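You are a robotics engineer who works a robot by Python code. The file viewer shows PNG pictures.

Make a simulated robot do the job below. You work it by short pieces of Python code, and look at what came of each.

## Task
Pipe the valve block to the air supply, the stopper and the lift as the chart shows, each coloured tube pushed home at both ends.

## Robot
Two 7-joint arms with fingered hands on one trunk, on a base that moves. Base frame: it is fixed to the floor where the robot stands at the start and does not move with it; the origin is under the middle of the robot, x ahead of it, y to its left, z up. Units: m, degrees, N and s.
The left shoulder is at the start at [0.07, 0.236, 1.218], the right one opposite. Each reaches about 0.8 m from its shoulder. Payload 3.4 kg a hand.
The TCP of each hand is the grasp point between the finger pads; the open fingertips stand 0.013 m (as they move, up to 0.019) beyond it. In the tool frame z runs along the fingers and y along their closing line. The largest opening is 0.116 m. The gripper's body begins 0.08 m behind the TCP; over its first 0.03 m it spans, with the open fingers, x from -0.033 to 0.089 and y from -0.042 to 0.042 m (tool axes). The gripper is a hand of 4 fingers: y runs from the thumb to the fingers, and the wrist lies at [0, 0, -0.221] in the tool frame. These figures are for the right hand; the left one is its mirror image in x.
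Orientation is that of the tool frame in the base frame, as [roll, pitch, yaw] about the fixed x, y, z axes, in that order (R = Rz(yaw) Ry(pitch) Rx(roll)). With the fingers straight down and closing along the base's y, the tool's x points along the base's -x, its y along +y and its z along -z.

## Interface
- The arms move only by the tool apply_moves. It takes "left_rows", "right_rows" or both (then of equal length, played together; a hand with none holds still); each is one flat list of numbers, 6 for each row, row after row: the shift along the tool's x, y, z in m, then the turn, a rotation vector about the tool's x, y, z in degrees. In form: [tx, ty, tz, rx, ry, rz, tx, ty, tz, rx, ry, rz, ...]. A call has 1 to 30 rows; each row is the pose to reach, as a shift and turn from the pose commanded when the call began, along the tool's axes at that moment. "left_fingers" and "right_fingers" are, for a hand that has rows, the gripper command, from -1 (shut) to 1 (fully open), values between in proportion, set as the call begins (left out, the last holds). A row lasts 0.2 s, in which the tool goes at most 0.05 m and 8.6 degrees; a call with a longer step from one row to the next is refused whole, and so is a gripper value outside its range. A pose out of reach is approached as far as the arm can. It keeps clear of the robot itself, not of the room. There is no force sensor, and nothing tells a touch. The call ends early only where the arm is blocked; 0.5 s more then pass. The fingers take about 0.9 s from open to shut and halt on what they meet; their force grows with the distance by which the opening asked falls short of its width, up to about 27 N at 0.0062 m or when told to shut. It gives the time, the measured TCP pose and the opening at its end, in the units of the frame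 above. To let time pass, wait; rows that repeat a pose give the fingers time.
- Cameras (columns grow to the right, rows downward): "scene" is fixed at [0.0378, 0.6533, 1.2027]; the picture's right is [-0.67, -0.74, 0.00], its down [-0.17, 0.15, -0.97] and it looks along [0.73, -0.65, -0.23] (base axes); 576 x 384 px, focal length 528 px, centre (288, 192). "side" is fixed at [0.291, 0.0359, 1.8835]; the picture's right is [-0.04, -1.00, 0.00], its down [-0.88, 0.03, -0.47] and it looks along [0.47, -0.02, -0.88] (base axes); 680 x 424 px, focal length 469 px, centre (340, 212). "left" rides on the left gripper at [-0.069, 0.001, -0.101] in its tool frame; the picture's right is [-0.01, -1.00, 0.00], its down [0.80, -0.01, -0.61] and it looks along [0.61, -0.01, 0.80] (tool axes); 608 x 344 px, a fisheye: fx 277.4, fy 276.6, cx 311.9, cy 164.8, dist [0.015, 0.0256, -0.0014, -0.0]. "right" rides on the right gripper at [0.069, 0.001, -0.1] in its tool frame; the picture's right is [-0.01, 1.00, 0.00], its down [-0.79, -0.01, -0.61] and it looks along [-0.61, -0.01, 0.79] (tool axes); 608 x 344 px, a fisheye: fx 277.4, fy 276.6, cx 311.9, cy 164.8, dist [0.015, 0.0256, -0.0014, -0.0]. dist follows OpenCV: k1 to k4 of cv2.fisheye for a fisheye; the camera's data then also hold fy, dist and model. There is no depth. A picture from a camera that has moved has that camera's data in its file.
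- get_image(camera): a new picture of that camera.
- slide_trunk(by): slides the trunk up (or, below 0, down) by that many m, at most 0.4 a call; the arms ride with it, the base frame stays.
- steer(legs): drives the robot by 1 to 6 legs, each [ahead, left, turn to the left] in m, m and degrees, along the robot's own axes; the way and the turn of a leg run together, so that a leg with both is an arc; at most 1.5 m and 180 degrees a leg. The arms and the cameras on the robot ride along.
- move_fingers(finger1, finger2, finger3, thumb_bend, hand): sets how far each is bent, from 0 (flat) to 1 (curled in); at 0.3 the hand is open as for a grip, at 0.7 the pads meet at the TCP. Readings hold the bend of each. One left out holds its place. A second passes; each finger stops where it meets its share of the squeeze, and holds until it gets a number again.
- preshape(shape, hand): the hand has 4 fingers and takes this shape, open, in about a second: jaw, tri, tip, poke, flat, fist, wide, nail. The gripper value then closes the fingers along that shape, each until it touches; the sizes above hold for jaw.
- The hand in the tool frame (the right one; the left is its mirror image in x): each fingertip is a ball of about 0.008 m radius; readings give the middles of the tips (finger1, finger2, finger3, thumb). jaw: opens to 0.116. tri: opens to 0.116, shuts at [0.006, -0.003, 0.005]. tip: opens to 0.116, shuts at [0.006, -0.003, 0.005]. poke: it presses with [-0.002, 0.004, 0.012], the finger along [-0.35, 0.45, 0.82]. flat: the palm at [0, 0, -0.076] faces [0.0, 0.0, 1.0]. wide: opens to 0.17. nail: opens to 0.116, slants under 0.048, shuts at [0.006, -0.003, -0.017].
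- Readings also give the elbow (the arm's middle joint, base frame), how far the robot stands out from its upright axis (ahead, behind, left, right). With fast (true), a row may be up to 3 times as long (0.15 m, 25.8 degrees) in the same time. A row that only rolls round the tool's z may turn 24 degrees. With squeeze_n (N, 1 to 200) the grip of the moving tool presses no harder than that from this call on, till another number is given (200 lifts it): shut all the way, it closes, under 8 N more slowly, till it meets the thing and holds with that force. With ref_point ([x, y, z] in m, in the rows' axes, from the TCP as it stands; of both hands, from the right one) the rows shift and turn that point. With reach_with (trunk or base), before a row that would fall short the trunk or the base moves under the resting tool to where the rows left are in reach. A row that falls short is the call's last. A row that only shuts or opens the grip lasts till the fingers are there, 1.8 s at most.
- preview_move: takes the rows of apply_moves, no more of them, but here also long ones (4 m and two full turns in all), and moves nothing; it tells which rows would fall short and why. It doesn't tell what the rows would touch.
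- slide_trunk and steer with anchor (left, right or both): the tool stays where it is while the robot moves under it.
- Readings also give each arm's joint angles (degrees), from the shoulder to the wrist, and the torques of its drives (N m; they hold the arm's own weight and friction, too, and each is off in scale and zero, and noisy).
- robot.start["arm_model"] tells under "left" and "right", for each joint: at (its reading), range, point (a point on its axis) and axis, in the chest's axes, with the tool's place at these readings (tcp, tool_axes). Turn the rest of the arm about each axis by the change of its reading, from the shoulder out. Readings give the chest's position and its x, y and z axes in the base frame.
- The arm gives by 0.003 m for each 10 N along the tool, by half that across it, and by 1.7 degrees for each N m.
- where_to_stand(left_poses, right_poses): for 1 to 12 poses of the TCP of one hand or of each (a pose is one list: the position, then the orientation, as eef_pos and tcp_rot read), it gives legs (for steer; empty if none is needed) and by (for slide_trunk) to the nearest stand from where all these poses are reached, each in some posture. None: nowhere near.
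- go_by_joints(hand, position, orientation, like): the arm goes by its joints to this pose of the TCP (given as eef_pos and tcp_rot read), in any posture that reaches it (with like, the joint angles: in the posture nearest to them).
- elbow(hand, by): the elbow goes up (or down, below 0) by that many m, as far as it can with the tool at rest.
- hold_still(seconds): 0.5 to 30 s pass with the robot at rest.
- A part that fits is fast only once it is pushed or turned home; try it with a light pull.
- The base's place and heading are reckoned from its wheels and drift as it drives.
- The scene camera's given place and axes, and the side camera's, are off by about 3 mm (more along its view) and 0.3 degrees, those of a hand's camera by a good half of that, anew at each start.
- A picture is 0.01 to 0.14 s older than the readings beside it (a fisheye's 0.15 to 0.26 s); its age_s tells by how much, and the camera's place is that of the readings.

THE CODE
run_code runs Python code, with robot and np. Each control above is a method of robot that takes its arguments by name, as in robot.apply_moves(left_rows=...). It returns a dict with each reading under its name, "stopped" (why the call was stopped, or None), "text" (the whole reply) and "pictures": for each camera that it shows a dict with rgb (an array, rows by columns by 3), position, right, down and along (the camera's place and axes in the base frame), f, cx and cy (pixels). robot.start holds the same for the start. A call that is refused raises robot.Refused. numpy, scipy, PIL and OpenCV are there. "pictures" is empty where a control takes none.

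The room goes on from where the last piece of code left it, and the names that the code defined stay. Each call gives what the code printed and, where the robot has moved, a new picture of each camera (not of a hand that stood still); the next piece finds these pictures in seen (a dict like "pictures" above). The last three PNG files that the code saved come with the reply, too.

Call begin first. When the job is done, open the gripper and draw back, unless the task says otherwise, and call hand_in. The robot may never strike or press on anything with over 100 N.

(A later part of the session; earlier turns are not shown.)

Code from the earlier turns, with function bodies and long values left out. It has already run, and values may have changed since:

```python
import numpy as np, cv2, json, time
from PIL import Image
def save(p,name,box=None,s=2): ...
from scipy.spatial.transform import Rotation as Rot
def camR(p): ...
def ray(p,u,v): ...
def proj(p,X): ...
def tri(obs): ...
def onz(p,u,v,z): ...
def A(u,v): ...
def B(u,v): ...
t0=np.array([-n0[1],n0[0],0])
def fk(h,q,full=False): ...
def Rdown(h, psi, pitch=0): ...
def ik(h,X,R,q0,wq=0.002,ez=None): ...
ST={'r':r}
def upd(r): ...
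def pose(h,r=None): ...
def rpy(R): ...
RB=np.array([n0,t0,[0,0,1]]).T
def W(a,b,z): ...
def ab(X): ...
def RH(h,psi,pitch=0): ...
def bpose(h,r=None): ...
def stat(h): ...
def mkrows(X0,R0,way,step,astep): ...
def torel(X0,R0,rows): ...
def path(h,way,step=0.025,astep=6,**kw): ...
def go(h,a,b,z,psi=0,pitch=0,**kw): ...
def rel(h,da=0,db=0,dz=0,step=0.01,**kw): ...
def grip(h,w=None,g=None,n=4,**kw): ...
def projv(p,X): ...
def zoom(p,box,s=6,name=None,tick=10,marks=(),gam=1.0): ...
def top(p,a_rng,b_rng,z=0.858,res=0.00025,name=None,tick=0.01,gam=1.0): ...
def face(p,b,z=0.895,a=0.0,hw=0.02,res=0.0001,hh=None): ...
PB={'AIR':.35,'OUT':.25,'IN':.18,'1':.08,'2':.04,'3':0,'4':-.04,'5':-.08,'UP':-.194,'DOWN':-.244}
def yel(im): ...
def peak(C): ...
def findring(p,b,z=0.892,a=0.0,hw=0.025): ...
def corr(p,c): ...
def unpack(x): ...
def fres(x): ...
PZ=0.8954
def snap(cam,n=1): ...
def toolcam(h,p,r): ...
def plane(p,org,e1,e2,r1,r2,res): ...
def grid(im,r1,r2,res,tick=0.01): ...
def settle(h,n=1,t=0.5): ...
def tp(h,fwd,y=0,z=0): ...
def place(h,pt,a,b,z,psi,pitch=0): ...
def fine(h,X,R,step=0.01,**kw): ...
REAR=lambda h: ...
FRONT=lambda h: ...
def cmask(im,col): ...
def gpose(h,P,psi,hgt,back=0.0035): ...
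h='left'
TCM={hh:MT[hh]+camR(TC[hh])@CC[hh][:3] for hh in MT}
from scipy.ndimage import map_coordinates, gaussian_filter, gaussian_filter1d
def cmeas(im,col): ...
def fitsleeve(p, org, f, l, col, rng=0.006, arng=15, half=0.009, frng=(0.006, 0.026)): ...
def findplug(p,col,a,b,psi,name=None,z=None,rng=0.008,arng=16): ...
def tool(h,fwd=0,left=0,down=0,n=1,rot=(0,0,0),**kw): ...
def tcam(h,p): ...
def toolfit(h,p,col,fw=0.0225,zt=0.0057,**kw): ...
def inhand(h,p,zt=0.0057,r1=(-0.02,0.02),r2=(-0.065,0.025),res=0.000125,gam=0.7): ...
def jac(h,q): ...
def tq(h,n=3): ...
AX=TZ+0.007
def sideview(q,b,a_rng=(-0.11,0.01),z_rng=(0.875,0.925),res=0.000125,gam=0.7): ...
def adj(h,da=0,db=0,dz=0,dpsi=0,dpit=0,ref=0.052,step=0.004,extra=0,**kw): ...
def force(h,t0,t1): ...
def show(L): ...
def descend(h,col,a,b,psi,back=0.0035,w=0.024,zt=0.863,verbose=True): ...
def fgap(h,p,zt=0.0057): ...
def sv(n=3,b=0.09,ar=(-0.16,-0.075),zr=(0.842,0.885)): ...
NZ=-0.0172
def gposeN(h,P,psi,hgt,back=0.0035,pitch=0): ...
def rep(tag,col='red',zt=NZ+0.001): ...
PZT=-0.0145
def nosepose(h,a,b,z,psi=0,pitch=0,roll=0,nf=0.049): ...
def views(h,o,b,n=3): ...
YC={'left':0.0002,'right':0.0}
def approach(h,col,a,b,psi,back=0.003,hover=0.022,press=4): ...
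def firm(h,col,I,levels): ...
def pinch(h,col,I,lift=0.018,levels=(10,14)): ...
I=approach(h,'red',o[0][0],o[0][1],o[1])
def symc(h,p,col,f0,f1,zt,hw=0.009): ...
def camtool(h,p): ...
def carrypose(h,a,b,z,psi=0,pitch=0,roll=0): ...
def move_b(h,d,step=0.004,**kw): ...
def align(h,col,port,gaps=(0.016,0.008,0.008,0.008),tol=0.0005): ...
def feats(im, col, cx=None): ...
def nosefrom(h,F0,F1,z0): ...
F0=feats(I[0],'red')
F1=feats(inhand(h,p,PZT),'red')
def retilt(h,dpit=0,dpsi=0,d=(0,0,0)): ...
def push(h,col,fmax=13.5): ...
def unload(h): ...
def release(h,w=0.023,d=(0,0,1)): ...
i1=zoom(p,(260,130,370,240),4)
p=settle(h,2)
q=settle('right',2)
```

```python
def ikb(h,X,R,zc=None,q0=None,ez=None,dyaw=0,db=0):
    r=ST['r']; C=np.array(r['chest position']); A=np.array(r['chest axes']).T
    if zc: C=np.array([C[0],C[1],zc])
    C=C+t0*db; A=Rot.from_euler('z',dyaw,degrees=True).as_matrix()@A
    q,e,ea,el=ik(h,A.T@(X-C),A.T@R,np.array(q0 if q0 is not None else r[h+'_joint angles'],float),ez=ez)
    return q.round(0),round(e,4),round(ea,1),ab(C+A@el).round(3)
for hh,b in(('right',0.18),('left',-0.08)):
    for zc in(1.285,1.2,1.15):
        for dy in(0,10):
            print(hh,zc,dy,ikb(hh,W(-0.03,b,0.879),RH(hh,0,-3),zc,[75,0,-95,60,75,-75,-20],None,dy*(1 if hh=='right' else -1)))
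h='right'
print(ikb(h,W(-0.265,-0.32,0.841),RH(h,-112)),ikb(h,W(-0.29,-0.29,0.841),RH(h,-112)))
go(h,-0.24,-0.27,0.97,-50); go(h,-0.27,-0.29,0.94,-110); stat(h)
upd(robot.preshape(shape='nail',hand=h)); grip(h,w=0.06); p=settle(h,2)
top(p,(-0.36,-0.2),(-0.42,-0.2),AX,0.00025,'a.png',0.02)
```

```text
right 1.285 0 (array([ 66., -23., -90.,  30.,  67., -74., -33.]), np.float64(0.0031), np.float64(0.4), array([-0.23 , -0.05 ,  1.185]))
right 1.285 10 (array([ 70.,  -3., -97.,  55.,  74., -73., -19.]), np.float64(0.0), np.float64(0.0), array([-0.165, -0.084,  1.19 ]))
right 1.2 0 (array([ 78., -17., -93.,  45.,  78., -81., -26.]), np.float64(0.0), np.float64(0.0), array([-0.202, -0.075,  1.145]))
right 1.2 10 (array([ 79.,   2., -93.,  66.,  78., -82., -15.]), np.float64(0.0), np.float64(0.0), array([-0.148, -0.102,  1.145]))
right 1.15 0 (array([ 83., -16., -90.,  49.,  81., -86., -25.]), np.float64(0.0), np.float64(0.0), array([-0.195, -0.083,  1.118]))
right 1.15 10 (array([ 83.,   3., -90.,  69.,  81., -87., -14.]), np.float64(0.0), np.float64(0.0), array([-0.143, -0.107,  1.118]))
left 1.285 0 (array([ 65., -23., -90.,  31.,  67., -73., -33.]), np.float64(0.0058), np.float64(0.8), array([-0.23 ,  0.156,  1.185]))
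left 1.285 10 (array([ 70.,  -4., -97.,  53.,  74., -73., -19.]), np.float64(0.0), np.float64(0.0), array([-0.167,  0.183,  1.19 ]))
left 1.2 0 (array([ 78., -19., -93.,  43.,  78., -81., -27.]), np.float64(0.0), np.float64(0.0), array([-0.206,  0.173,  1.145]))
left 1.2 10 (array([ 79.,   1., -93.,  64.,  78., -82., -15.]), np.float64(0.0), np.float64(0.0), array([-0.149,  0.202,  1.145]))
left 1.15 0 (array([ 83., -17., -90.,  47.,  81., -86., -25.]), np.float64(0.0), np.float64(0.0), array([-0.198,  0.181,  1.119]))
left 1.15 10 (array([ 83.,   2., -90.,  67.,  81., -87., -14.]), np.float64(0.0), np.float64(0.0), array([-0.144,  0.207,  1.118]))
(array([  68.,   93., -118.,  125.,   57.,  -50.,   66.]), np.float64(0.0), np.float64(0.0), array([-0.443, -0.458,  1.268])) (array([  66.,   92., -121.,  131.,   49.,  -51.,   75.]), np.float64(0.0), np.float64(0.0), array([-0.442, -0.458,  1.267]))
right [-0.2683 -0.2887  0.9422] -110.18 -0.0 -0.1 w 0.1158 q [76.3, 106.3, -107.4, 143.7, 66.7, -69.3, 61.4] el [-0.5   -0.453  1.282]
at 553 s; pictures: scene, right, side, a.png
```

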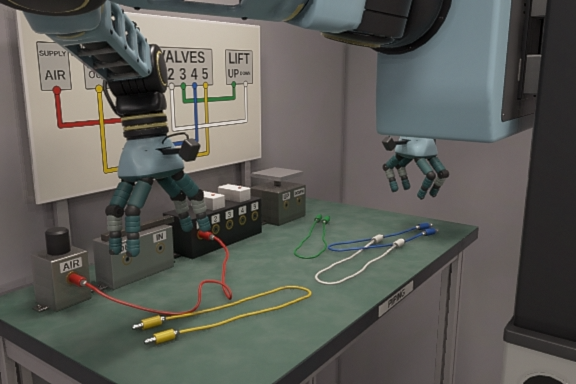

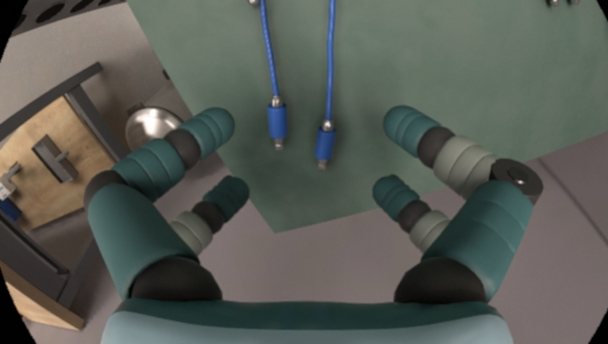

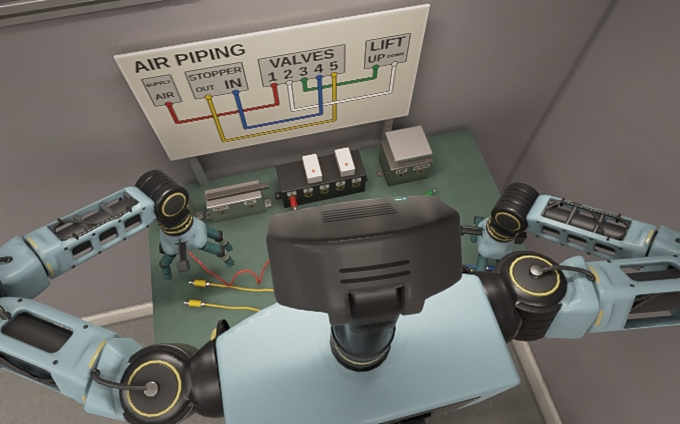

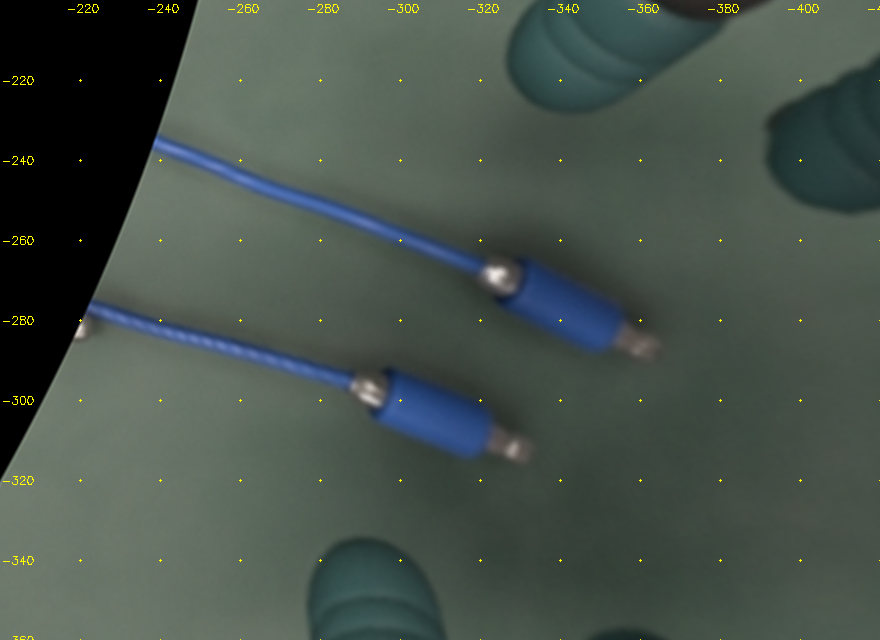

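```python
o=findplug(p,'blue',-0.2765,-0.3405,-117); print(o)
grip(h,w=0.019)
path(h,[gposeN(h,o[0],o[1],0.024,0.0)],step=0.012); p=settle(h,2); o=findplug(p,'blue',o[0][0],o[0][1],o[1]); print(o); i0=inhand(h,p,NZ+0.025)
T0=tq(h,2)
fine(h,*gposeN(h,o[0],o[1],0.005,0.0),step=0.006); p=settle(h,2); print(toolfit(h,p,'blue',zt=NZ+0.006),ab(ST['est',h][0]),force(h,T0,tq(h,2))); i1=inhand(h,p,NZ+0.006)
adj(h,0.038,-0.01,0,step=0.005); adj(h,-0.002,0,0.02,step=0.006); grip(h,w=0.022); p=settle(h,2)
top(p,(-0.33,-0.2),(-0.41,-0.26),AX,0.00025,'b.png',0.02); Image.fromarray(np.hstack([i0,i1])).save('a.png')
```

```text
(array([-0.2758, -0.3384,  0.858 ]), -117.0, np.float64(0.0138))
(array([-0.2749, -0.3377,  0.858 ]), -118.12, np.float64(0.0134))
[32.36, 0.05, 1.01, 12.86] [-0.266  -0.3215  0.8457] [-0.1 -0.1  0.5]
at 566 s; pictures: scene, right, side, b.png, a.png
```

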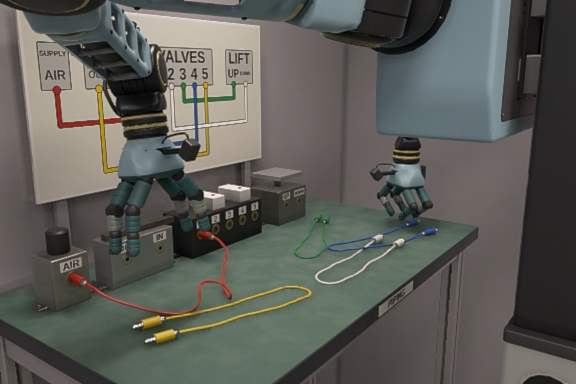

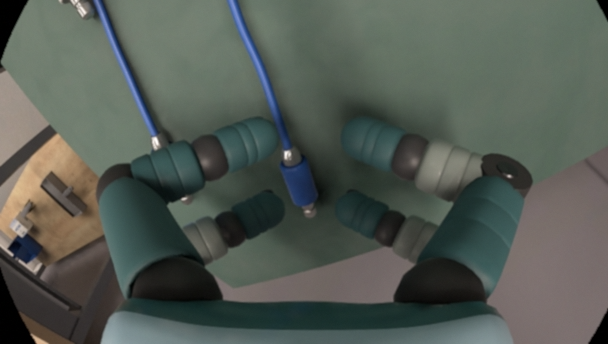

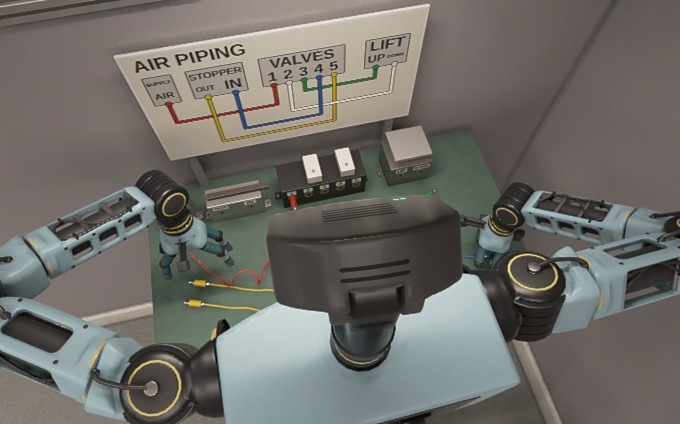

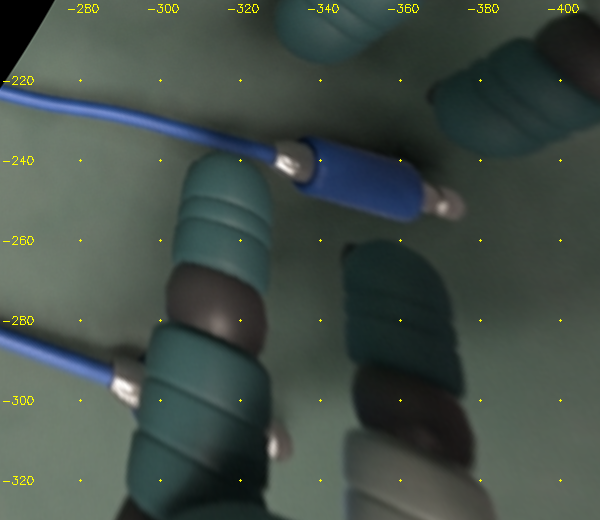

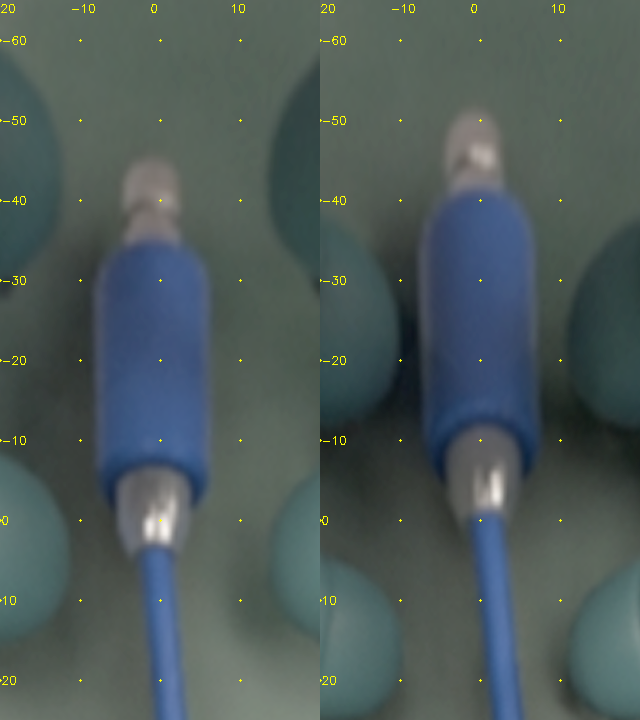

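```python
YC['right']=-0.0005
def estnose(h,col,p=None):
    p=p or settle(h,2); s=1 if h=='right' else -1
    yl,w=symc(h,p,col,0.036,0.041,PZT); F1=feats(inhand(h,p,PZT),col,-yl)
    nf,nz,pit,x,z=nosefrom(h,ST['F0'],F1,-0.0168); ST['nose']=tp(h,nf+0.0015,s*yl,nz); ST['pit']=pit
    print('F',(F1*1e3).round(1),'nose fwd %.1f left %.1f z %.1f pitch %.1f'%(nf*1e3+1.5,yl*1e3,nz*1e3,pit),(z*1e3).round(1)); return p
def pick(h,col,a,b,psi,levels=(10,15),back=0.004,**kw):
    I=approach(h,col,a,b,psi,back=back,**kw); ST['F0']=feats(I[0],col); print('F0',(ST['F0']*1e3).round(1))
    pinch(h,col,I,levels=levels); estnose(h,col); return I
I=pick(h,'blue',-0.2445,-0.35,-106)
```

```text
hover (array([-0.245 , -0.3453,  0.858 ]), -105.81, np.float64(0.0131))
low (array([-0.2452, -0.3474,  0.858 ]), -104.28, np.float64(0.0132)) [-0.0251  0.0001 -0.0105] 0.847
down [-1.3  0.2 -5.2] [36.1, 0.59, 3.06, 14.53] [-0.2382 -0.3253  0.8421]
F0 [45.4 16.   4.9]
lift 35.89 [-6.5, 8.1]
firm 10 36.07 [-7.4, 9.9] [-0.0178, -0.017, -0.0185, -0.0179]
firm 15 36.15 [-8.1, 8.2] [-0.0175, -0.018, -0.0185, -0.0179]
F [44.6 15.9  4.8] nose fwd 47.9 left -0.5 z -16.2 pitch 0.7 [-16.3 -16.7 -16.7]
at 584 s; pictures: scene, right, side, a.png
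```

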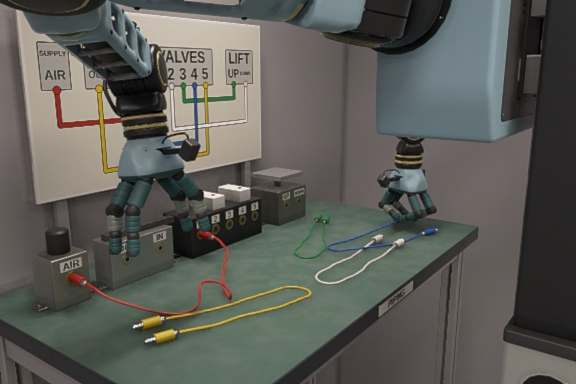

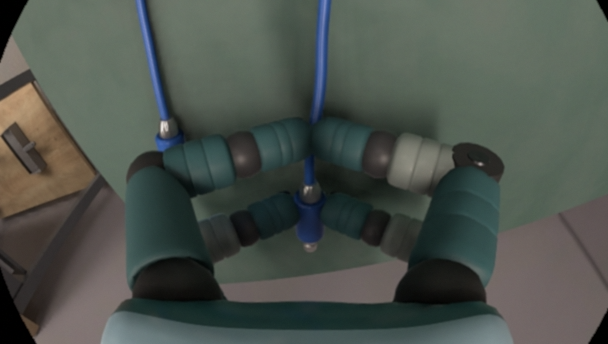

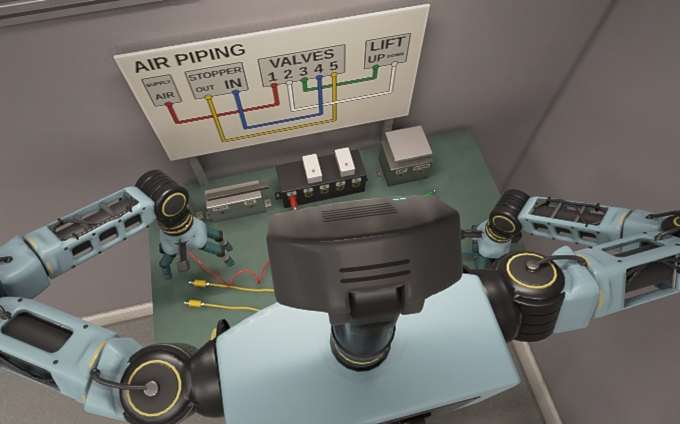

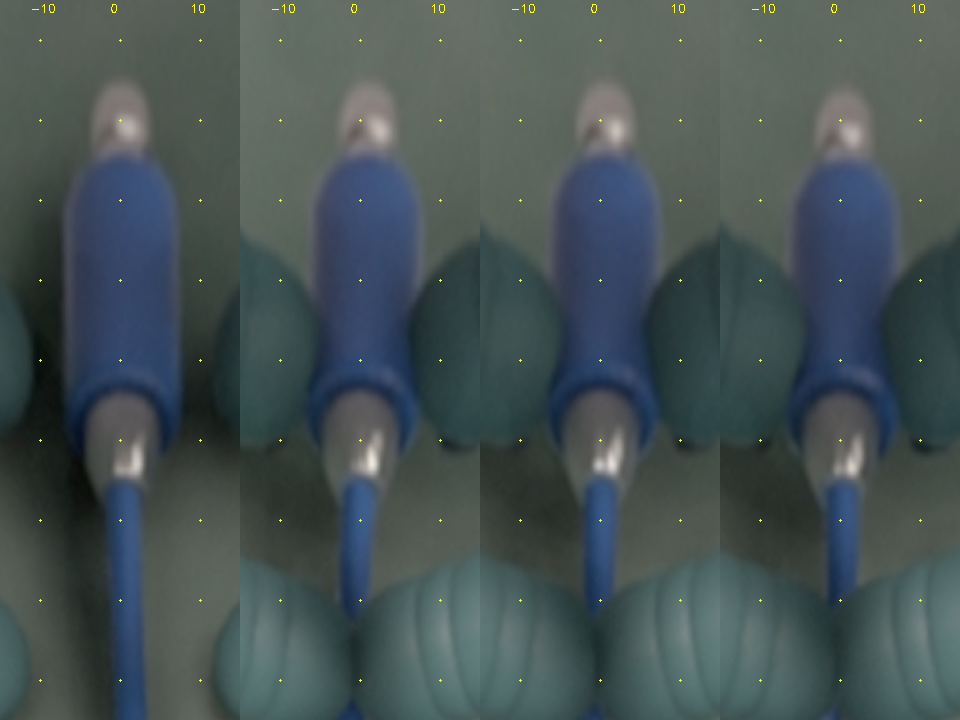

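```python
move_b(h,(0.01,0.005,0.03),step=0.01)
path(h,[carrypose(h,-0.17,-0.29,0.96,-70),carrypose(h,-0.11,-0.12,0.96,-25)],step=0.012,astep=4); stat(h)
upd(robot.preshape(shape='jaw',hand='left')); grip('left',w=0.07)
upd(robot.slide_trunk(by=1.195-ST['r']['chest position'][2],anchor='both')); stat(h); stat('left'); print(ST['r']['chest position'])
estnose(h,'blue')
```

```text
right [-0.1537 -0.0973  0.9463] -24.88 -0.2 -0.1 w 0.0006 q [85.1, 50.4, -105.8, 124.4, 75.8, -75.8, 11.2] el [-0.254 -0.378  1.248]
right [-0.1532 -0.097   0.9467] -24.78 0.0 0.1 w 0.0005 q [92.5, 52.7, -98.6, 128.2, 86.8, -83.7, 10.4] el [-0.255 -0.383  1.201]
left [-0.1501  0.3     0.9802] -0.08 8.0 -0.2 w 0.0707 q [111.4, 66.7, -113.0, 123.4, 101.7, -87.3, -35.9] el [-0.32   0.529  1.234]
[0.3656, -0.0019, 1.198]
F [42.1 15.2  4. ] nose fwd 47.9 left -0.4 z -14.2 pitch 2.6 [-14.6 -16.1 -15.8]
at 603 s; pictures: scene, right, left, side
```

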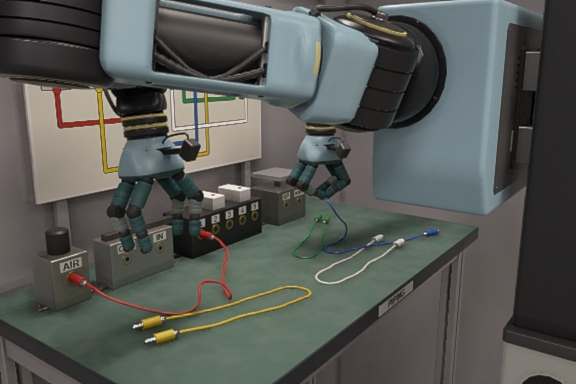

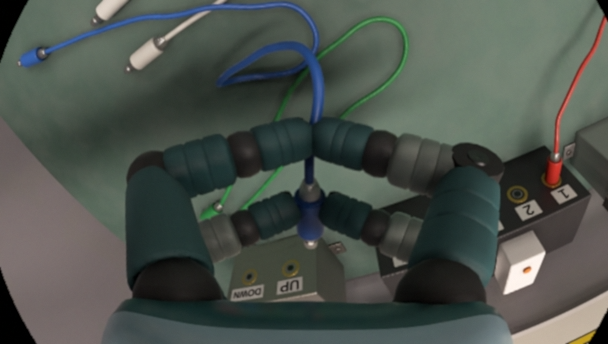

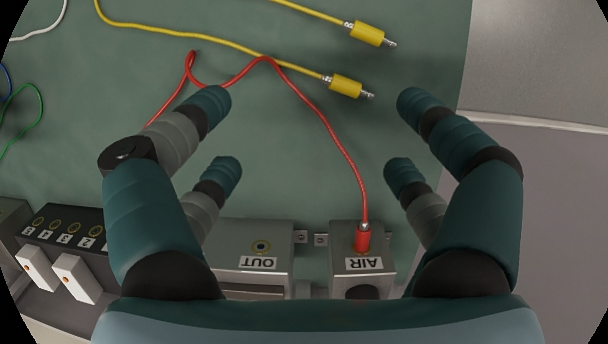

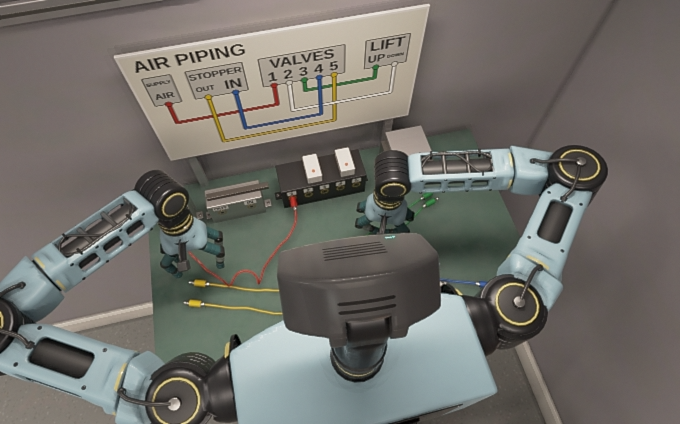

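```python
path('left',[(W(-0.12,0.36,0.97),RH('left',-40,-15)),(W(-0.095,0.34,0.93),RH('left',-75,-42))],step=0.02); stat('left')
path(h,[carrypose(h,-0.07,0.08,0.95,0),carrypose(h,-0.04,0.18,0.92,0),carrypose(h,-0.02,0.18,PZ,0,-1)],step=0.012,astep=4); stat(h)
p=estnose(h,'blue'); q=settle('left',3)
Image.fromarray(sideview(q,0.18,(-0.09,0.015),(0.877,0.913))).save('a.png'); Image.fromarray(inhand(h,p,ST['nose'][2],r2=(-0.085,0.005))).save('b.png')
X,R=camtool(h,p); print(ab(X+R@ST['nose']),findring(p,PB['IN'],PZ,0,0.019))
```

```text
left [-0.0964  0.3416  0.9309] -74.88 -42.2 0.07 w 0.0707 q [100.5, 89.3, -118.4, 109.8, 126.1, -53.2, -163.6] el [-0.417  0.561  1.186]
right [-0.0673  0.1782  0.8809] -0.18 -1.0 -0.1 w 0.0005 q [82.1, -11.3, -98.5, 60.8, 85.5, -79.7, -16.6] el [-0.189 -0.101  1.157]
F [41.4 15.1  4.1] nose fwd 47.9 left -0.2 z -13.4 pitch 3.7 [-14.1 -16.  -16. ]
[-0.0178  0.1781  0.8951] (np.float64(0.18035377264022825), np.float64(0.8953253645122051), np.float32(0.8773635), array([314.6563, 261.7684]))
at 620 s; pictures: scene, right, left, side, a.png, b.png
```

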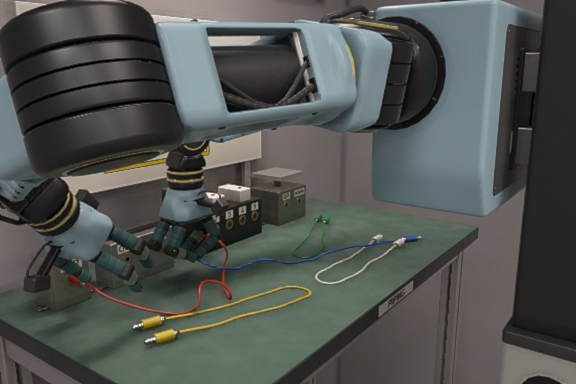

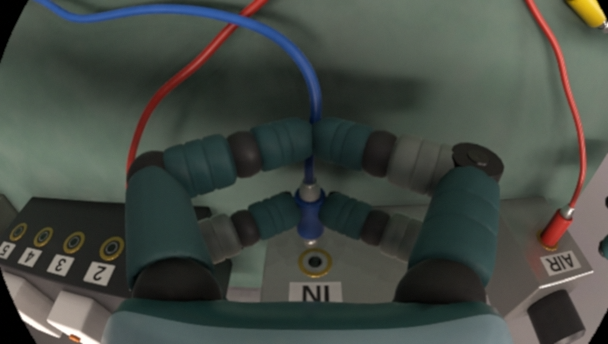

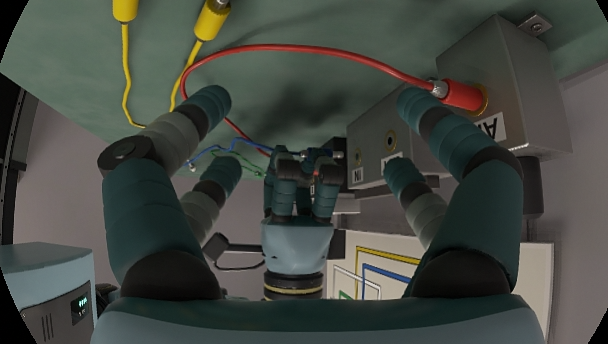

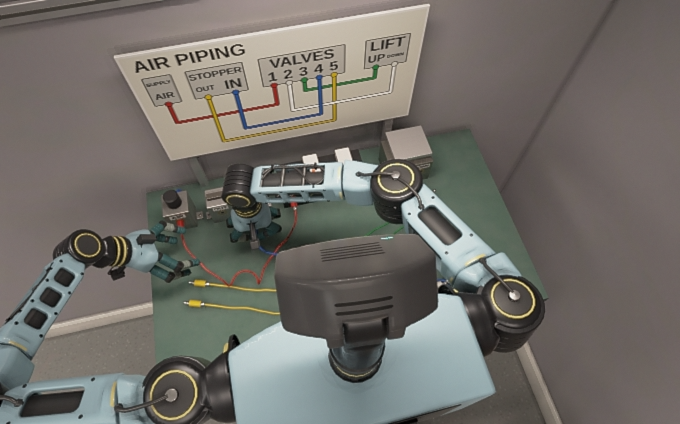

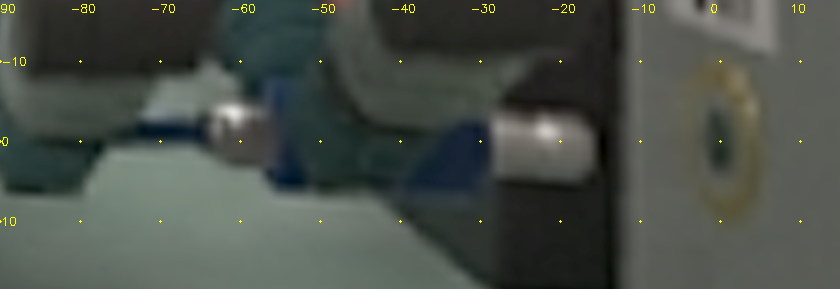

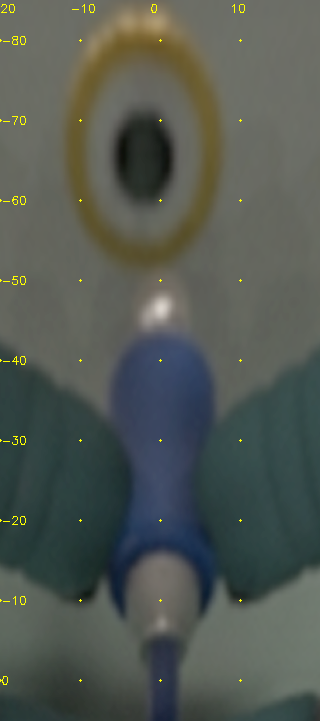

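```python
Z0={'left':-0.0168,'right':-0.0156}
def estnose(h,col,p=None):
    p=p or settle(h,2); s=1 if h=='right' else -1
    yl,w=symc(h,p,col,0.035,0.040,PZT); F1=feats(inhand(h,p,PZT),col,-yl)
    nf,nz,pit,x,z=nosefrom(h,ST['F0'],F1,Z0[h]); ST['nose']=tp(h,nf+0.0015,s*yl,nz); ST['pit']=pit
    print('F',(F1*1e3).round(1),'nose fwd %.1f left %.1f z %.1f pitch %.1f'%(nf*1e3+1.5,yl*1e3,nz*1e3,pit),(z*1e3).round(1)); return p
estnose(h,'blue'); retilt(h,-2.7,0)
ok=align(h,'blue','IN',gaps=(0.012,0.009,0.009,0.009))
Image.fromarray(sideview(snap('left',3),0.18,(-0.07,0.015),(0.88,0.91))).save('b.png')
if ok: push(h,'blue')
```

```text
F [41.4 15.1  4. ] nose fwd 49.5 left -0.2 z -12.2 pitch 3.5 [-12.8 -14.8 -14.6]
nose [-0.0172  0.1774  0.8944] yl -0.4 w 6.4 ring 0.1792 0.8952 q0.88 err [1.8 0.8]
nose [-0.0112  0.1813  0.8958] yl -0.4 w 6.3 ring 0.1812 0.8967 q0.74 err [-0.1  0.9]
nose [-0.0086  0.18    0.8947] yl -0.4 w 6.3 ring 0.1796 0.8952 q0.54 err [-0.4  0.5]
doubtful
at 625 s; pictures: scene, right, side, b.png
```

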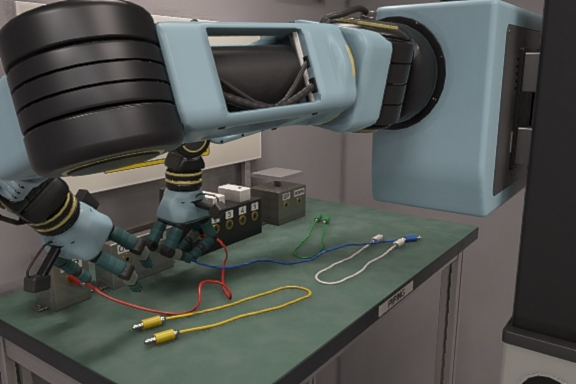

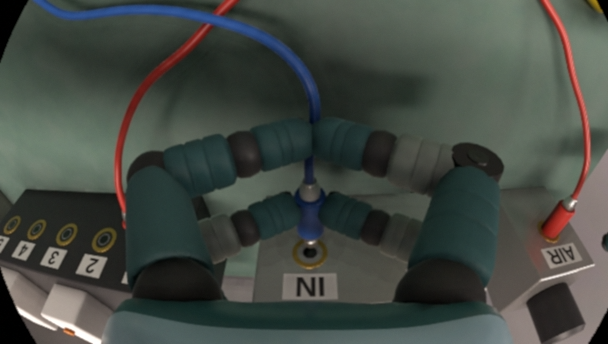

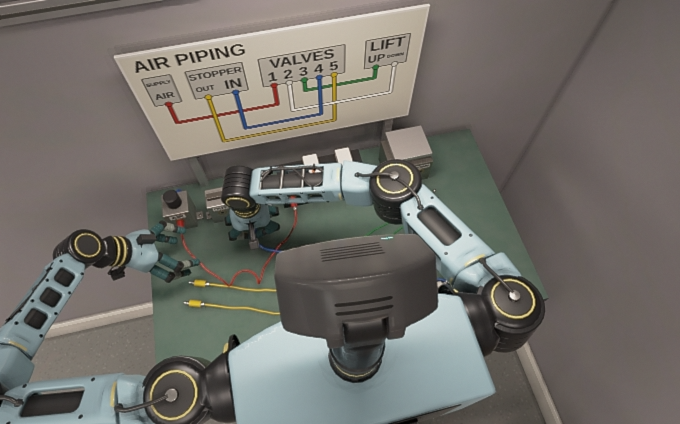

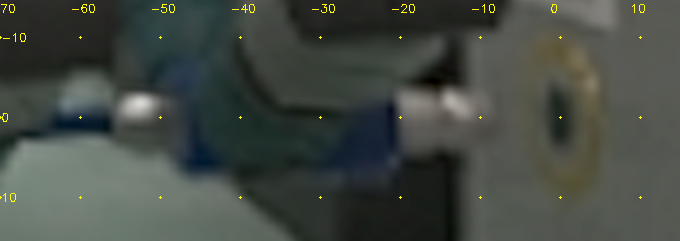

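```python
def yel(im): im=im.astype(np.float32); return np.clip(np.minimum(im[...,0],im[...,1]*1.25)-im[...,2],0,None)
move_b(h,(0,-0.0003,0.0004)); push(h,'blue')
```

```text
cmd 2.0 depth 0.6 [ 0.1 -0.1  0. ] [42.  15.   4.1]
cmd 5.0 depth 3.8 [ 2.5  0.4 -0.1] [40.9 15.1  4.6]
cmd 8.0 depth 6.8 [ 2.6  0.2 -0.2] [47.2 15.1  4.3]
cmd 11.0 depth 7.5 [ 6.  -0.  -0.7] [39.8 14.9  4. ]
cmd 14.0 depth 9.3 [10.6  0.2 -1.5] [39.6 14.5  4.1]
cmd 17.0 depth 14.4 [ 8.3 -0.6 -0.7] [39.8 14.4  4. ]
cmd 20.0 depth 14.9 [12.3 -0.3 -1.1] [39.6 14.   3.5]
cmd 23.0 depth 18.0 [11.7  1.  -5.8] [32.4 10.4 -3.4]
cmd 26.0 depth 23.2 [ 9.1  0.3 -6.8] [39.6 10.4  3.3]
at 648 s; pictures: scene, right, side, a.png
```

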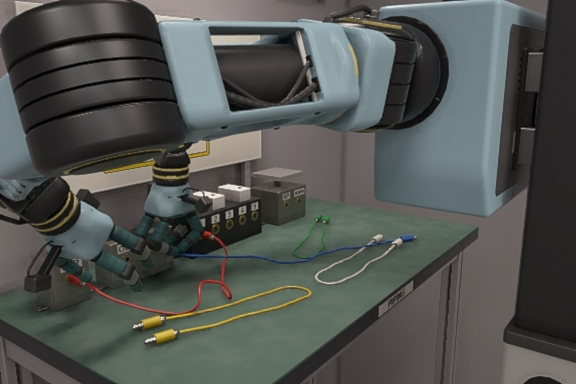

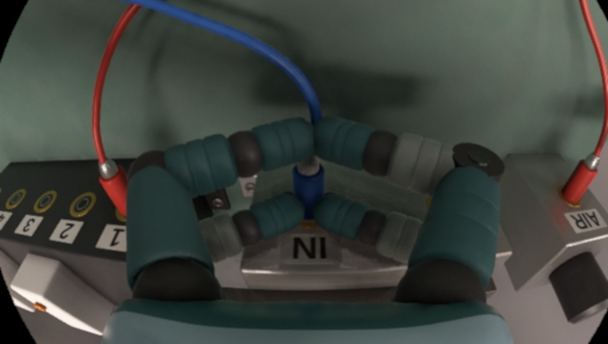

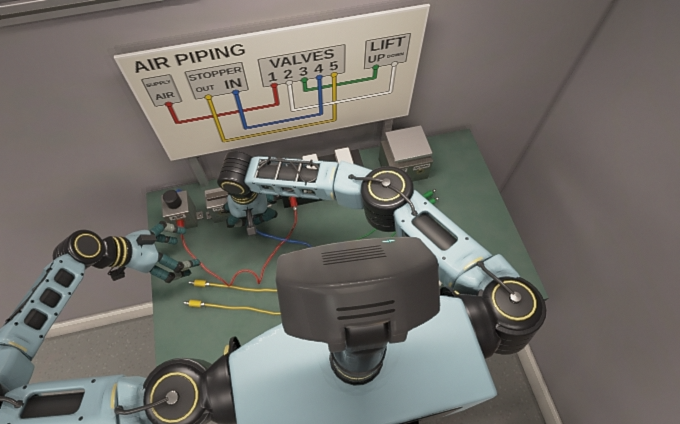

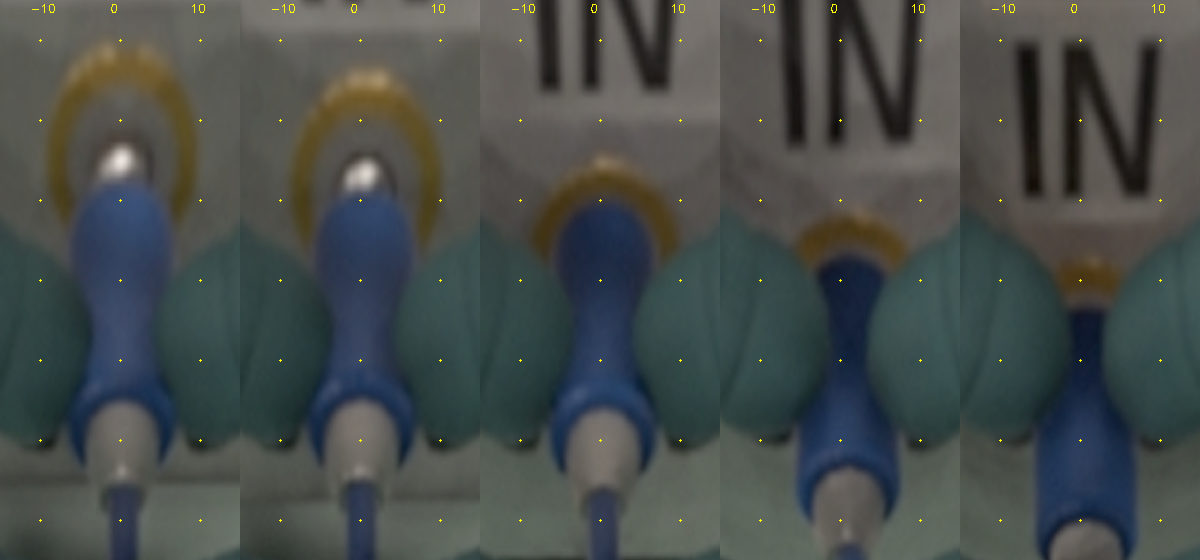

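```python
move_b(h,(-0.004,0,0.001)); F=force(h,ST['T0'],tq(h,2)); print(F); ST['F']=F
grip(h,g=-1,n=2,squeeze_n=3); ST['F']=force(h,ST['T0'],tq(h,2)); print(ST['F'])
unload(h); grip(h,w=0.023); move_b(h,(-0.008,0,0.004)); move_b(h,(-0.004,0,0.02),step=0.007); move_b(h,(-0.02,0,0.035),step=0.015)
Image.fromarray(sideview(snap('left',3),0.18,(-0.07,0.015),(0.88,0.91))).save('b.png')
path(h,[(W(-0.13,0.05,0.97),RH(h,0)),(W(-0.2,-0.12,0.97),RH(h,0,5))]); grip(h,w=0.116); q=settle(h,2)
path('left',[(W(-0.12,0.36,0.97),RH('left',-40,-15)),(W(-0.15,0.38,0.98),RH('left',0,0))],step=0.02)
upd(robot.slide_trunk(by=1.28-ST['r']['chest position'][2],anchor='both')); 
top(q,(-0.29,0.0),(-0.36,0.14),AX,0.0004,'c.png',0.02); zoom(snap('scene',2),(200,190,460,310),5,'a.png',tick=50)
```

```text
[ 3.3  1.1 -5.4]
[ 3.6  1.2 -4.7]
unloaded [ 1.4  1.  -2.7]
at 671 s; pictures: scene, right, left, side, b.png, c.png, a.png
```

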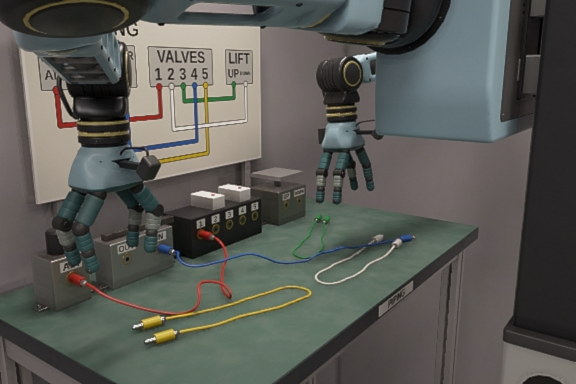

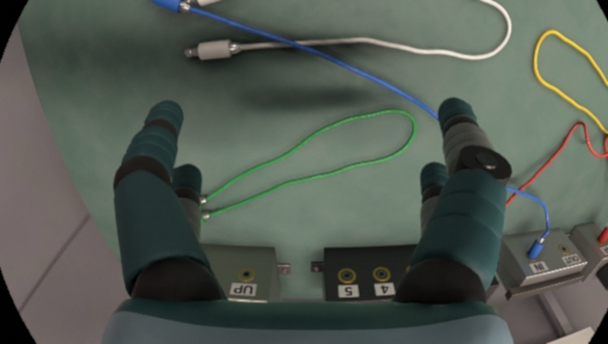

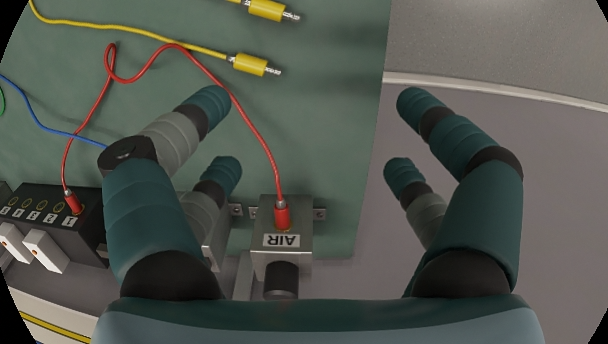

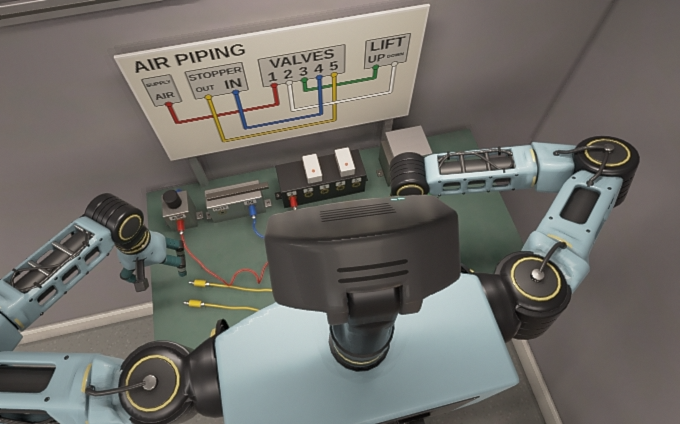

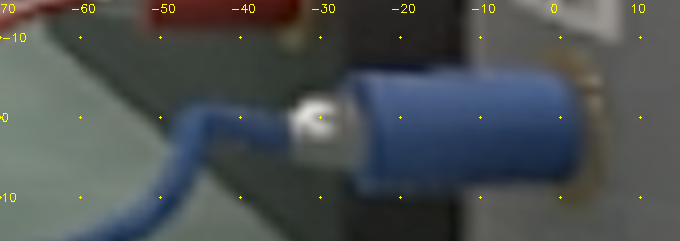

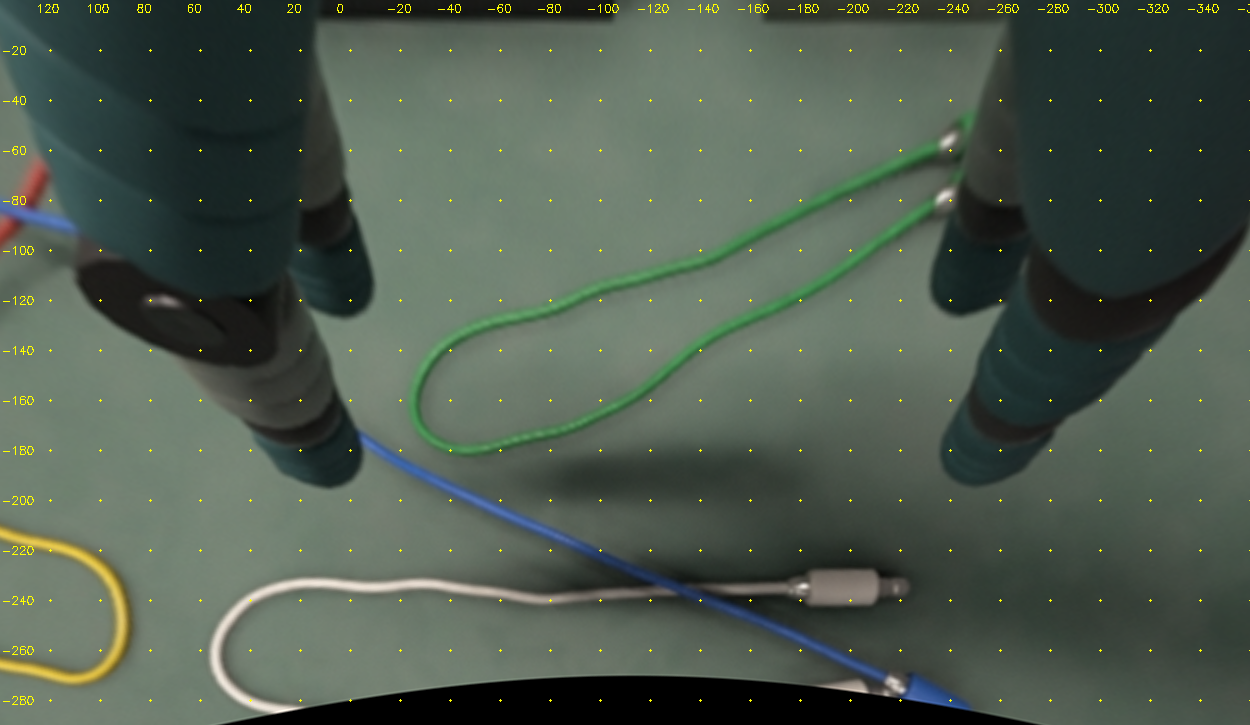

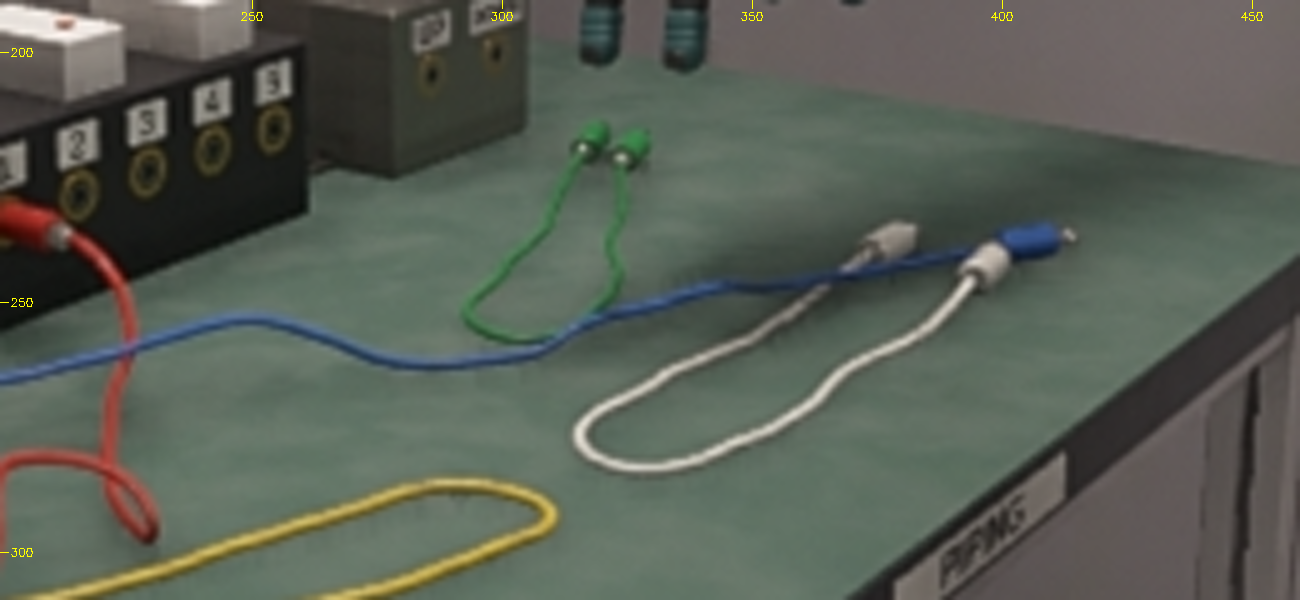

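```python
def nudge(h,col,a,b,psi,d,hgt=0.005,pitch=0,w=0.019,name='b.png',win=0.06):
    grip(h,w=w)
    path(h,[gposeN(h,(a,b),psi,0.06,0.0,pitch),gposeN(h,(a,b),psi,0.024,0.0,pitch)],step=0.02); p=settle(h,2); o=findplug(p,col,a,b,psi); print(o); Image.fromarray(ST['fp']).save('a.png')
    T0=tq(h,2)
    fine(h,*gposeN(h,o[0],o[1],hgt,0.0,pitch),step=0.006); F=force(h,T0,tq(h,2)); print('down',F)
    if np.linalg.norm(F)<3: move_b(h,(d[0],d[1],0),step=0.005)
    n=np.array([d[0],d[1],0])/np.hypot(*d); move_b(h,-n*0.003+[0,0,0.024],step=0.006); grip(h,w=0.04); p=settle(h,2)
    a2,b2=o[0][0]+d[0],o[0][1]+d[1]
    top(p,(a2-win,a2+win),(b2-win,b2+win+0.03),AX,0.00025,name,0.02); return p
p=nudge(h,'white',-0.2345,-0.196,-90,(0.036,0),hgt=0.005,pitch=8)
```

```text
(array([-0.2333, -0.195 ,  0.858 ]), -89.17, np.float64(0.0144))
down [-0.4 -0.9  1.4]
at 687 s; pictures: scene, right, side, a.png, b.png
```

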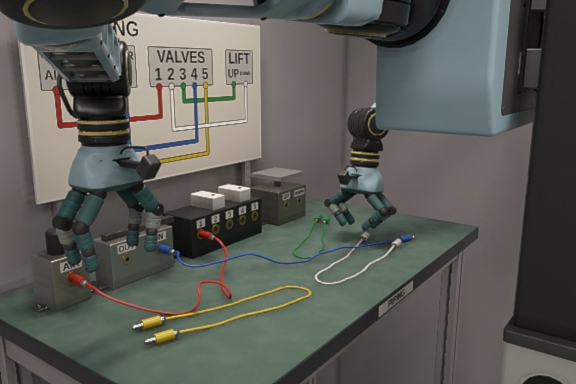

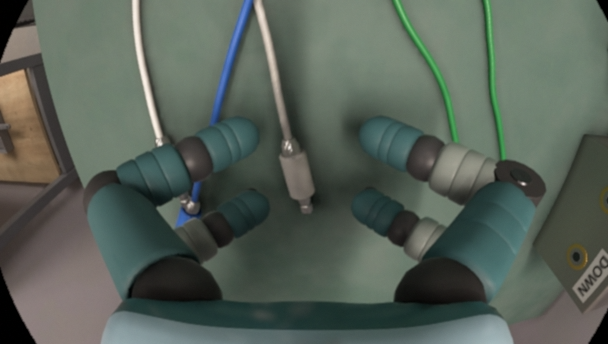

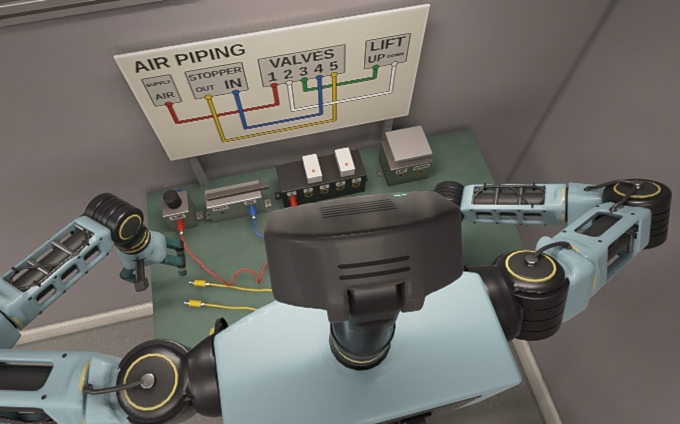

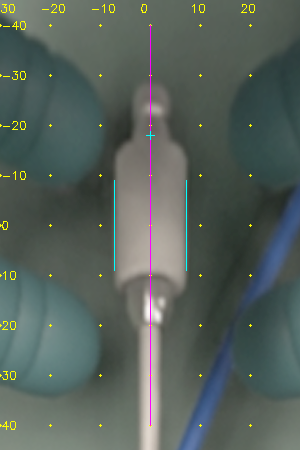

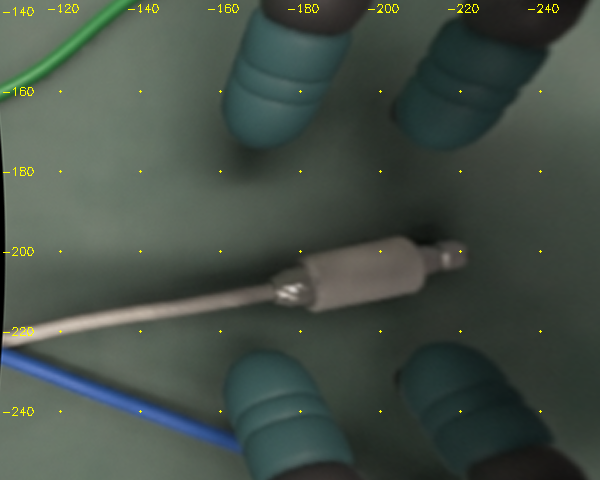

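```python
grip(h,w=0.022)
I=pick(h,'white',-0.2055,-0.196,-79,levels=(10,16)); I0=I[0]
```

```text
hover (array([-0.2057, -0.1918,  0.858 ]), -79.0, np.float64(0.0146))
low (array([-0.2051, -0.1931,  0.858 ]), -78.27, np.float64(0.0144)) [-0.0219 -0.0004 -0.0128] 0.8456
down [ 0.4  2.2 -5.1] [37.82, -0.07, 0.95, 14.55] [-0.2111 -0.1686  0.8422]
F0 [52.4 18.5 10.5]
lift 37.12 [-5.9, 5.5]
firm 10 38.19 [-5.4, 5.2] [-0.0165, -0.018, -0.0184, -0.0167]
firm 16 36.56 [-4.9, 4.9] [-0.0165, -0.018, -0.0184, -0.0165]
F [51.1 16.8  8.8] nose fwd 55.8 left 0.1 z -15.1 pitch -1.7 [-14.8 -14.  -13.8]
at 707 s; pictures: scene, right, side, a.png
```

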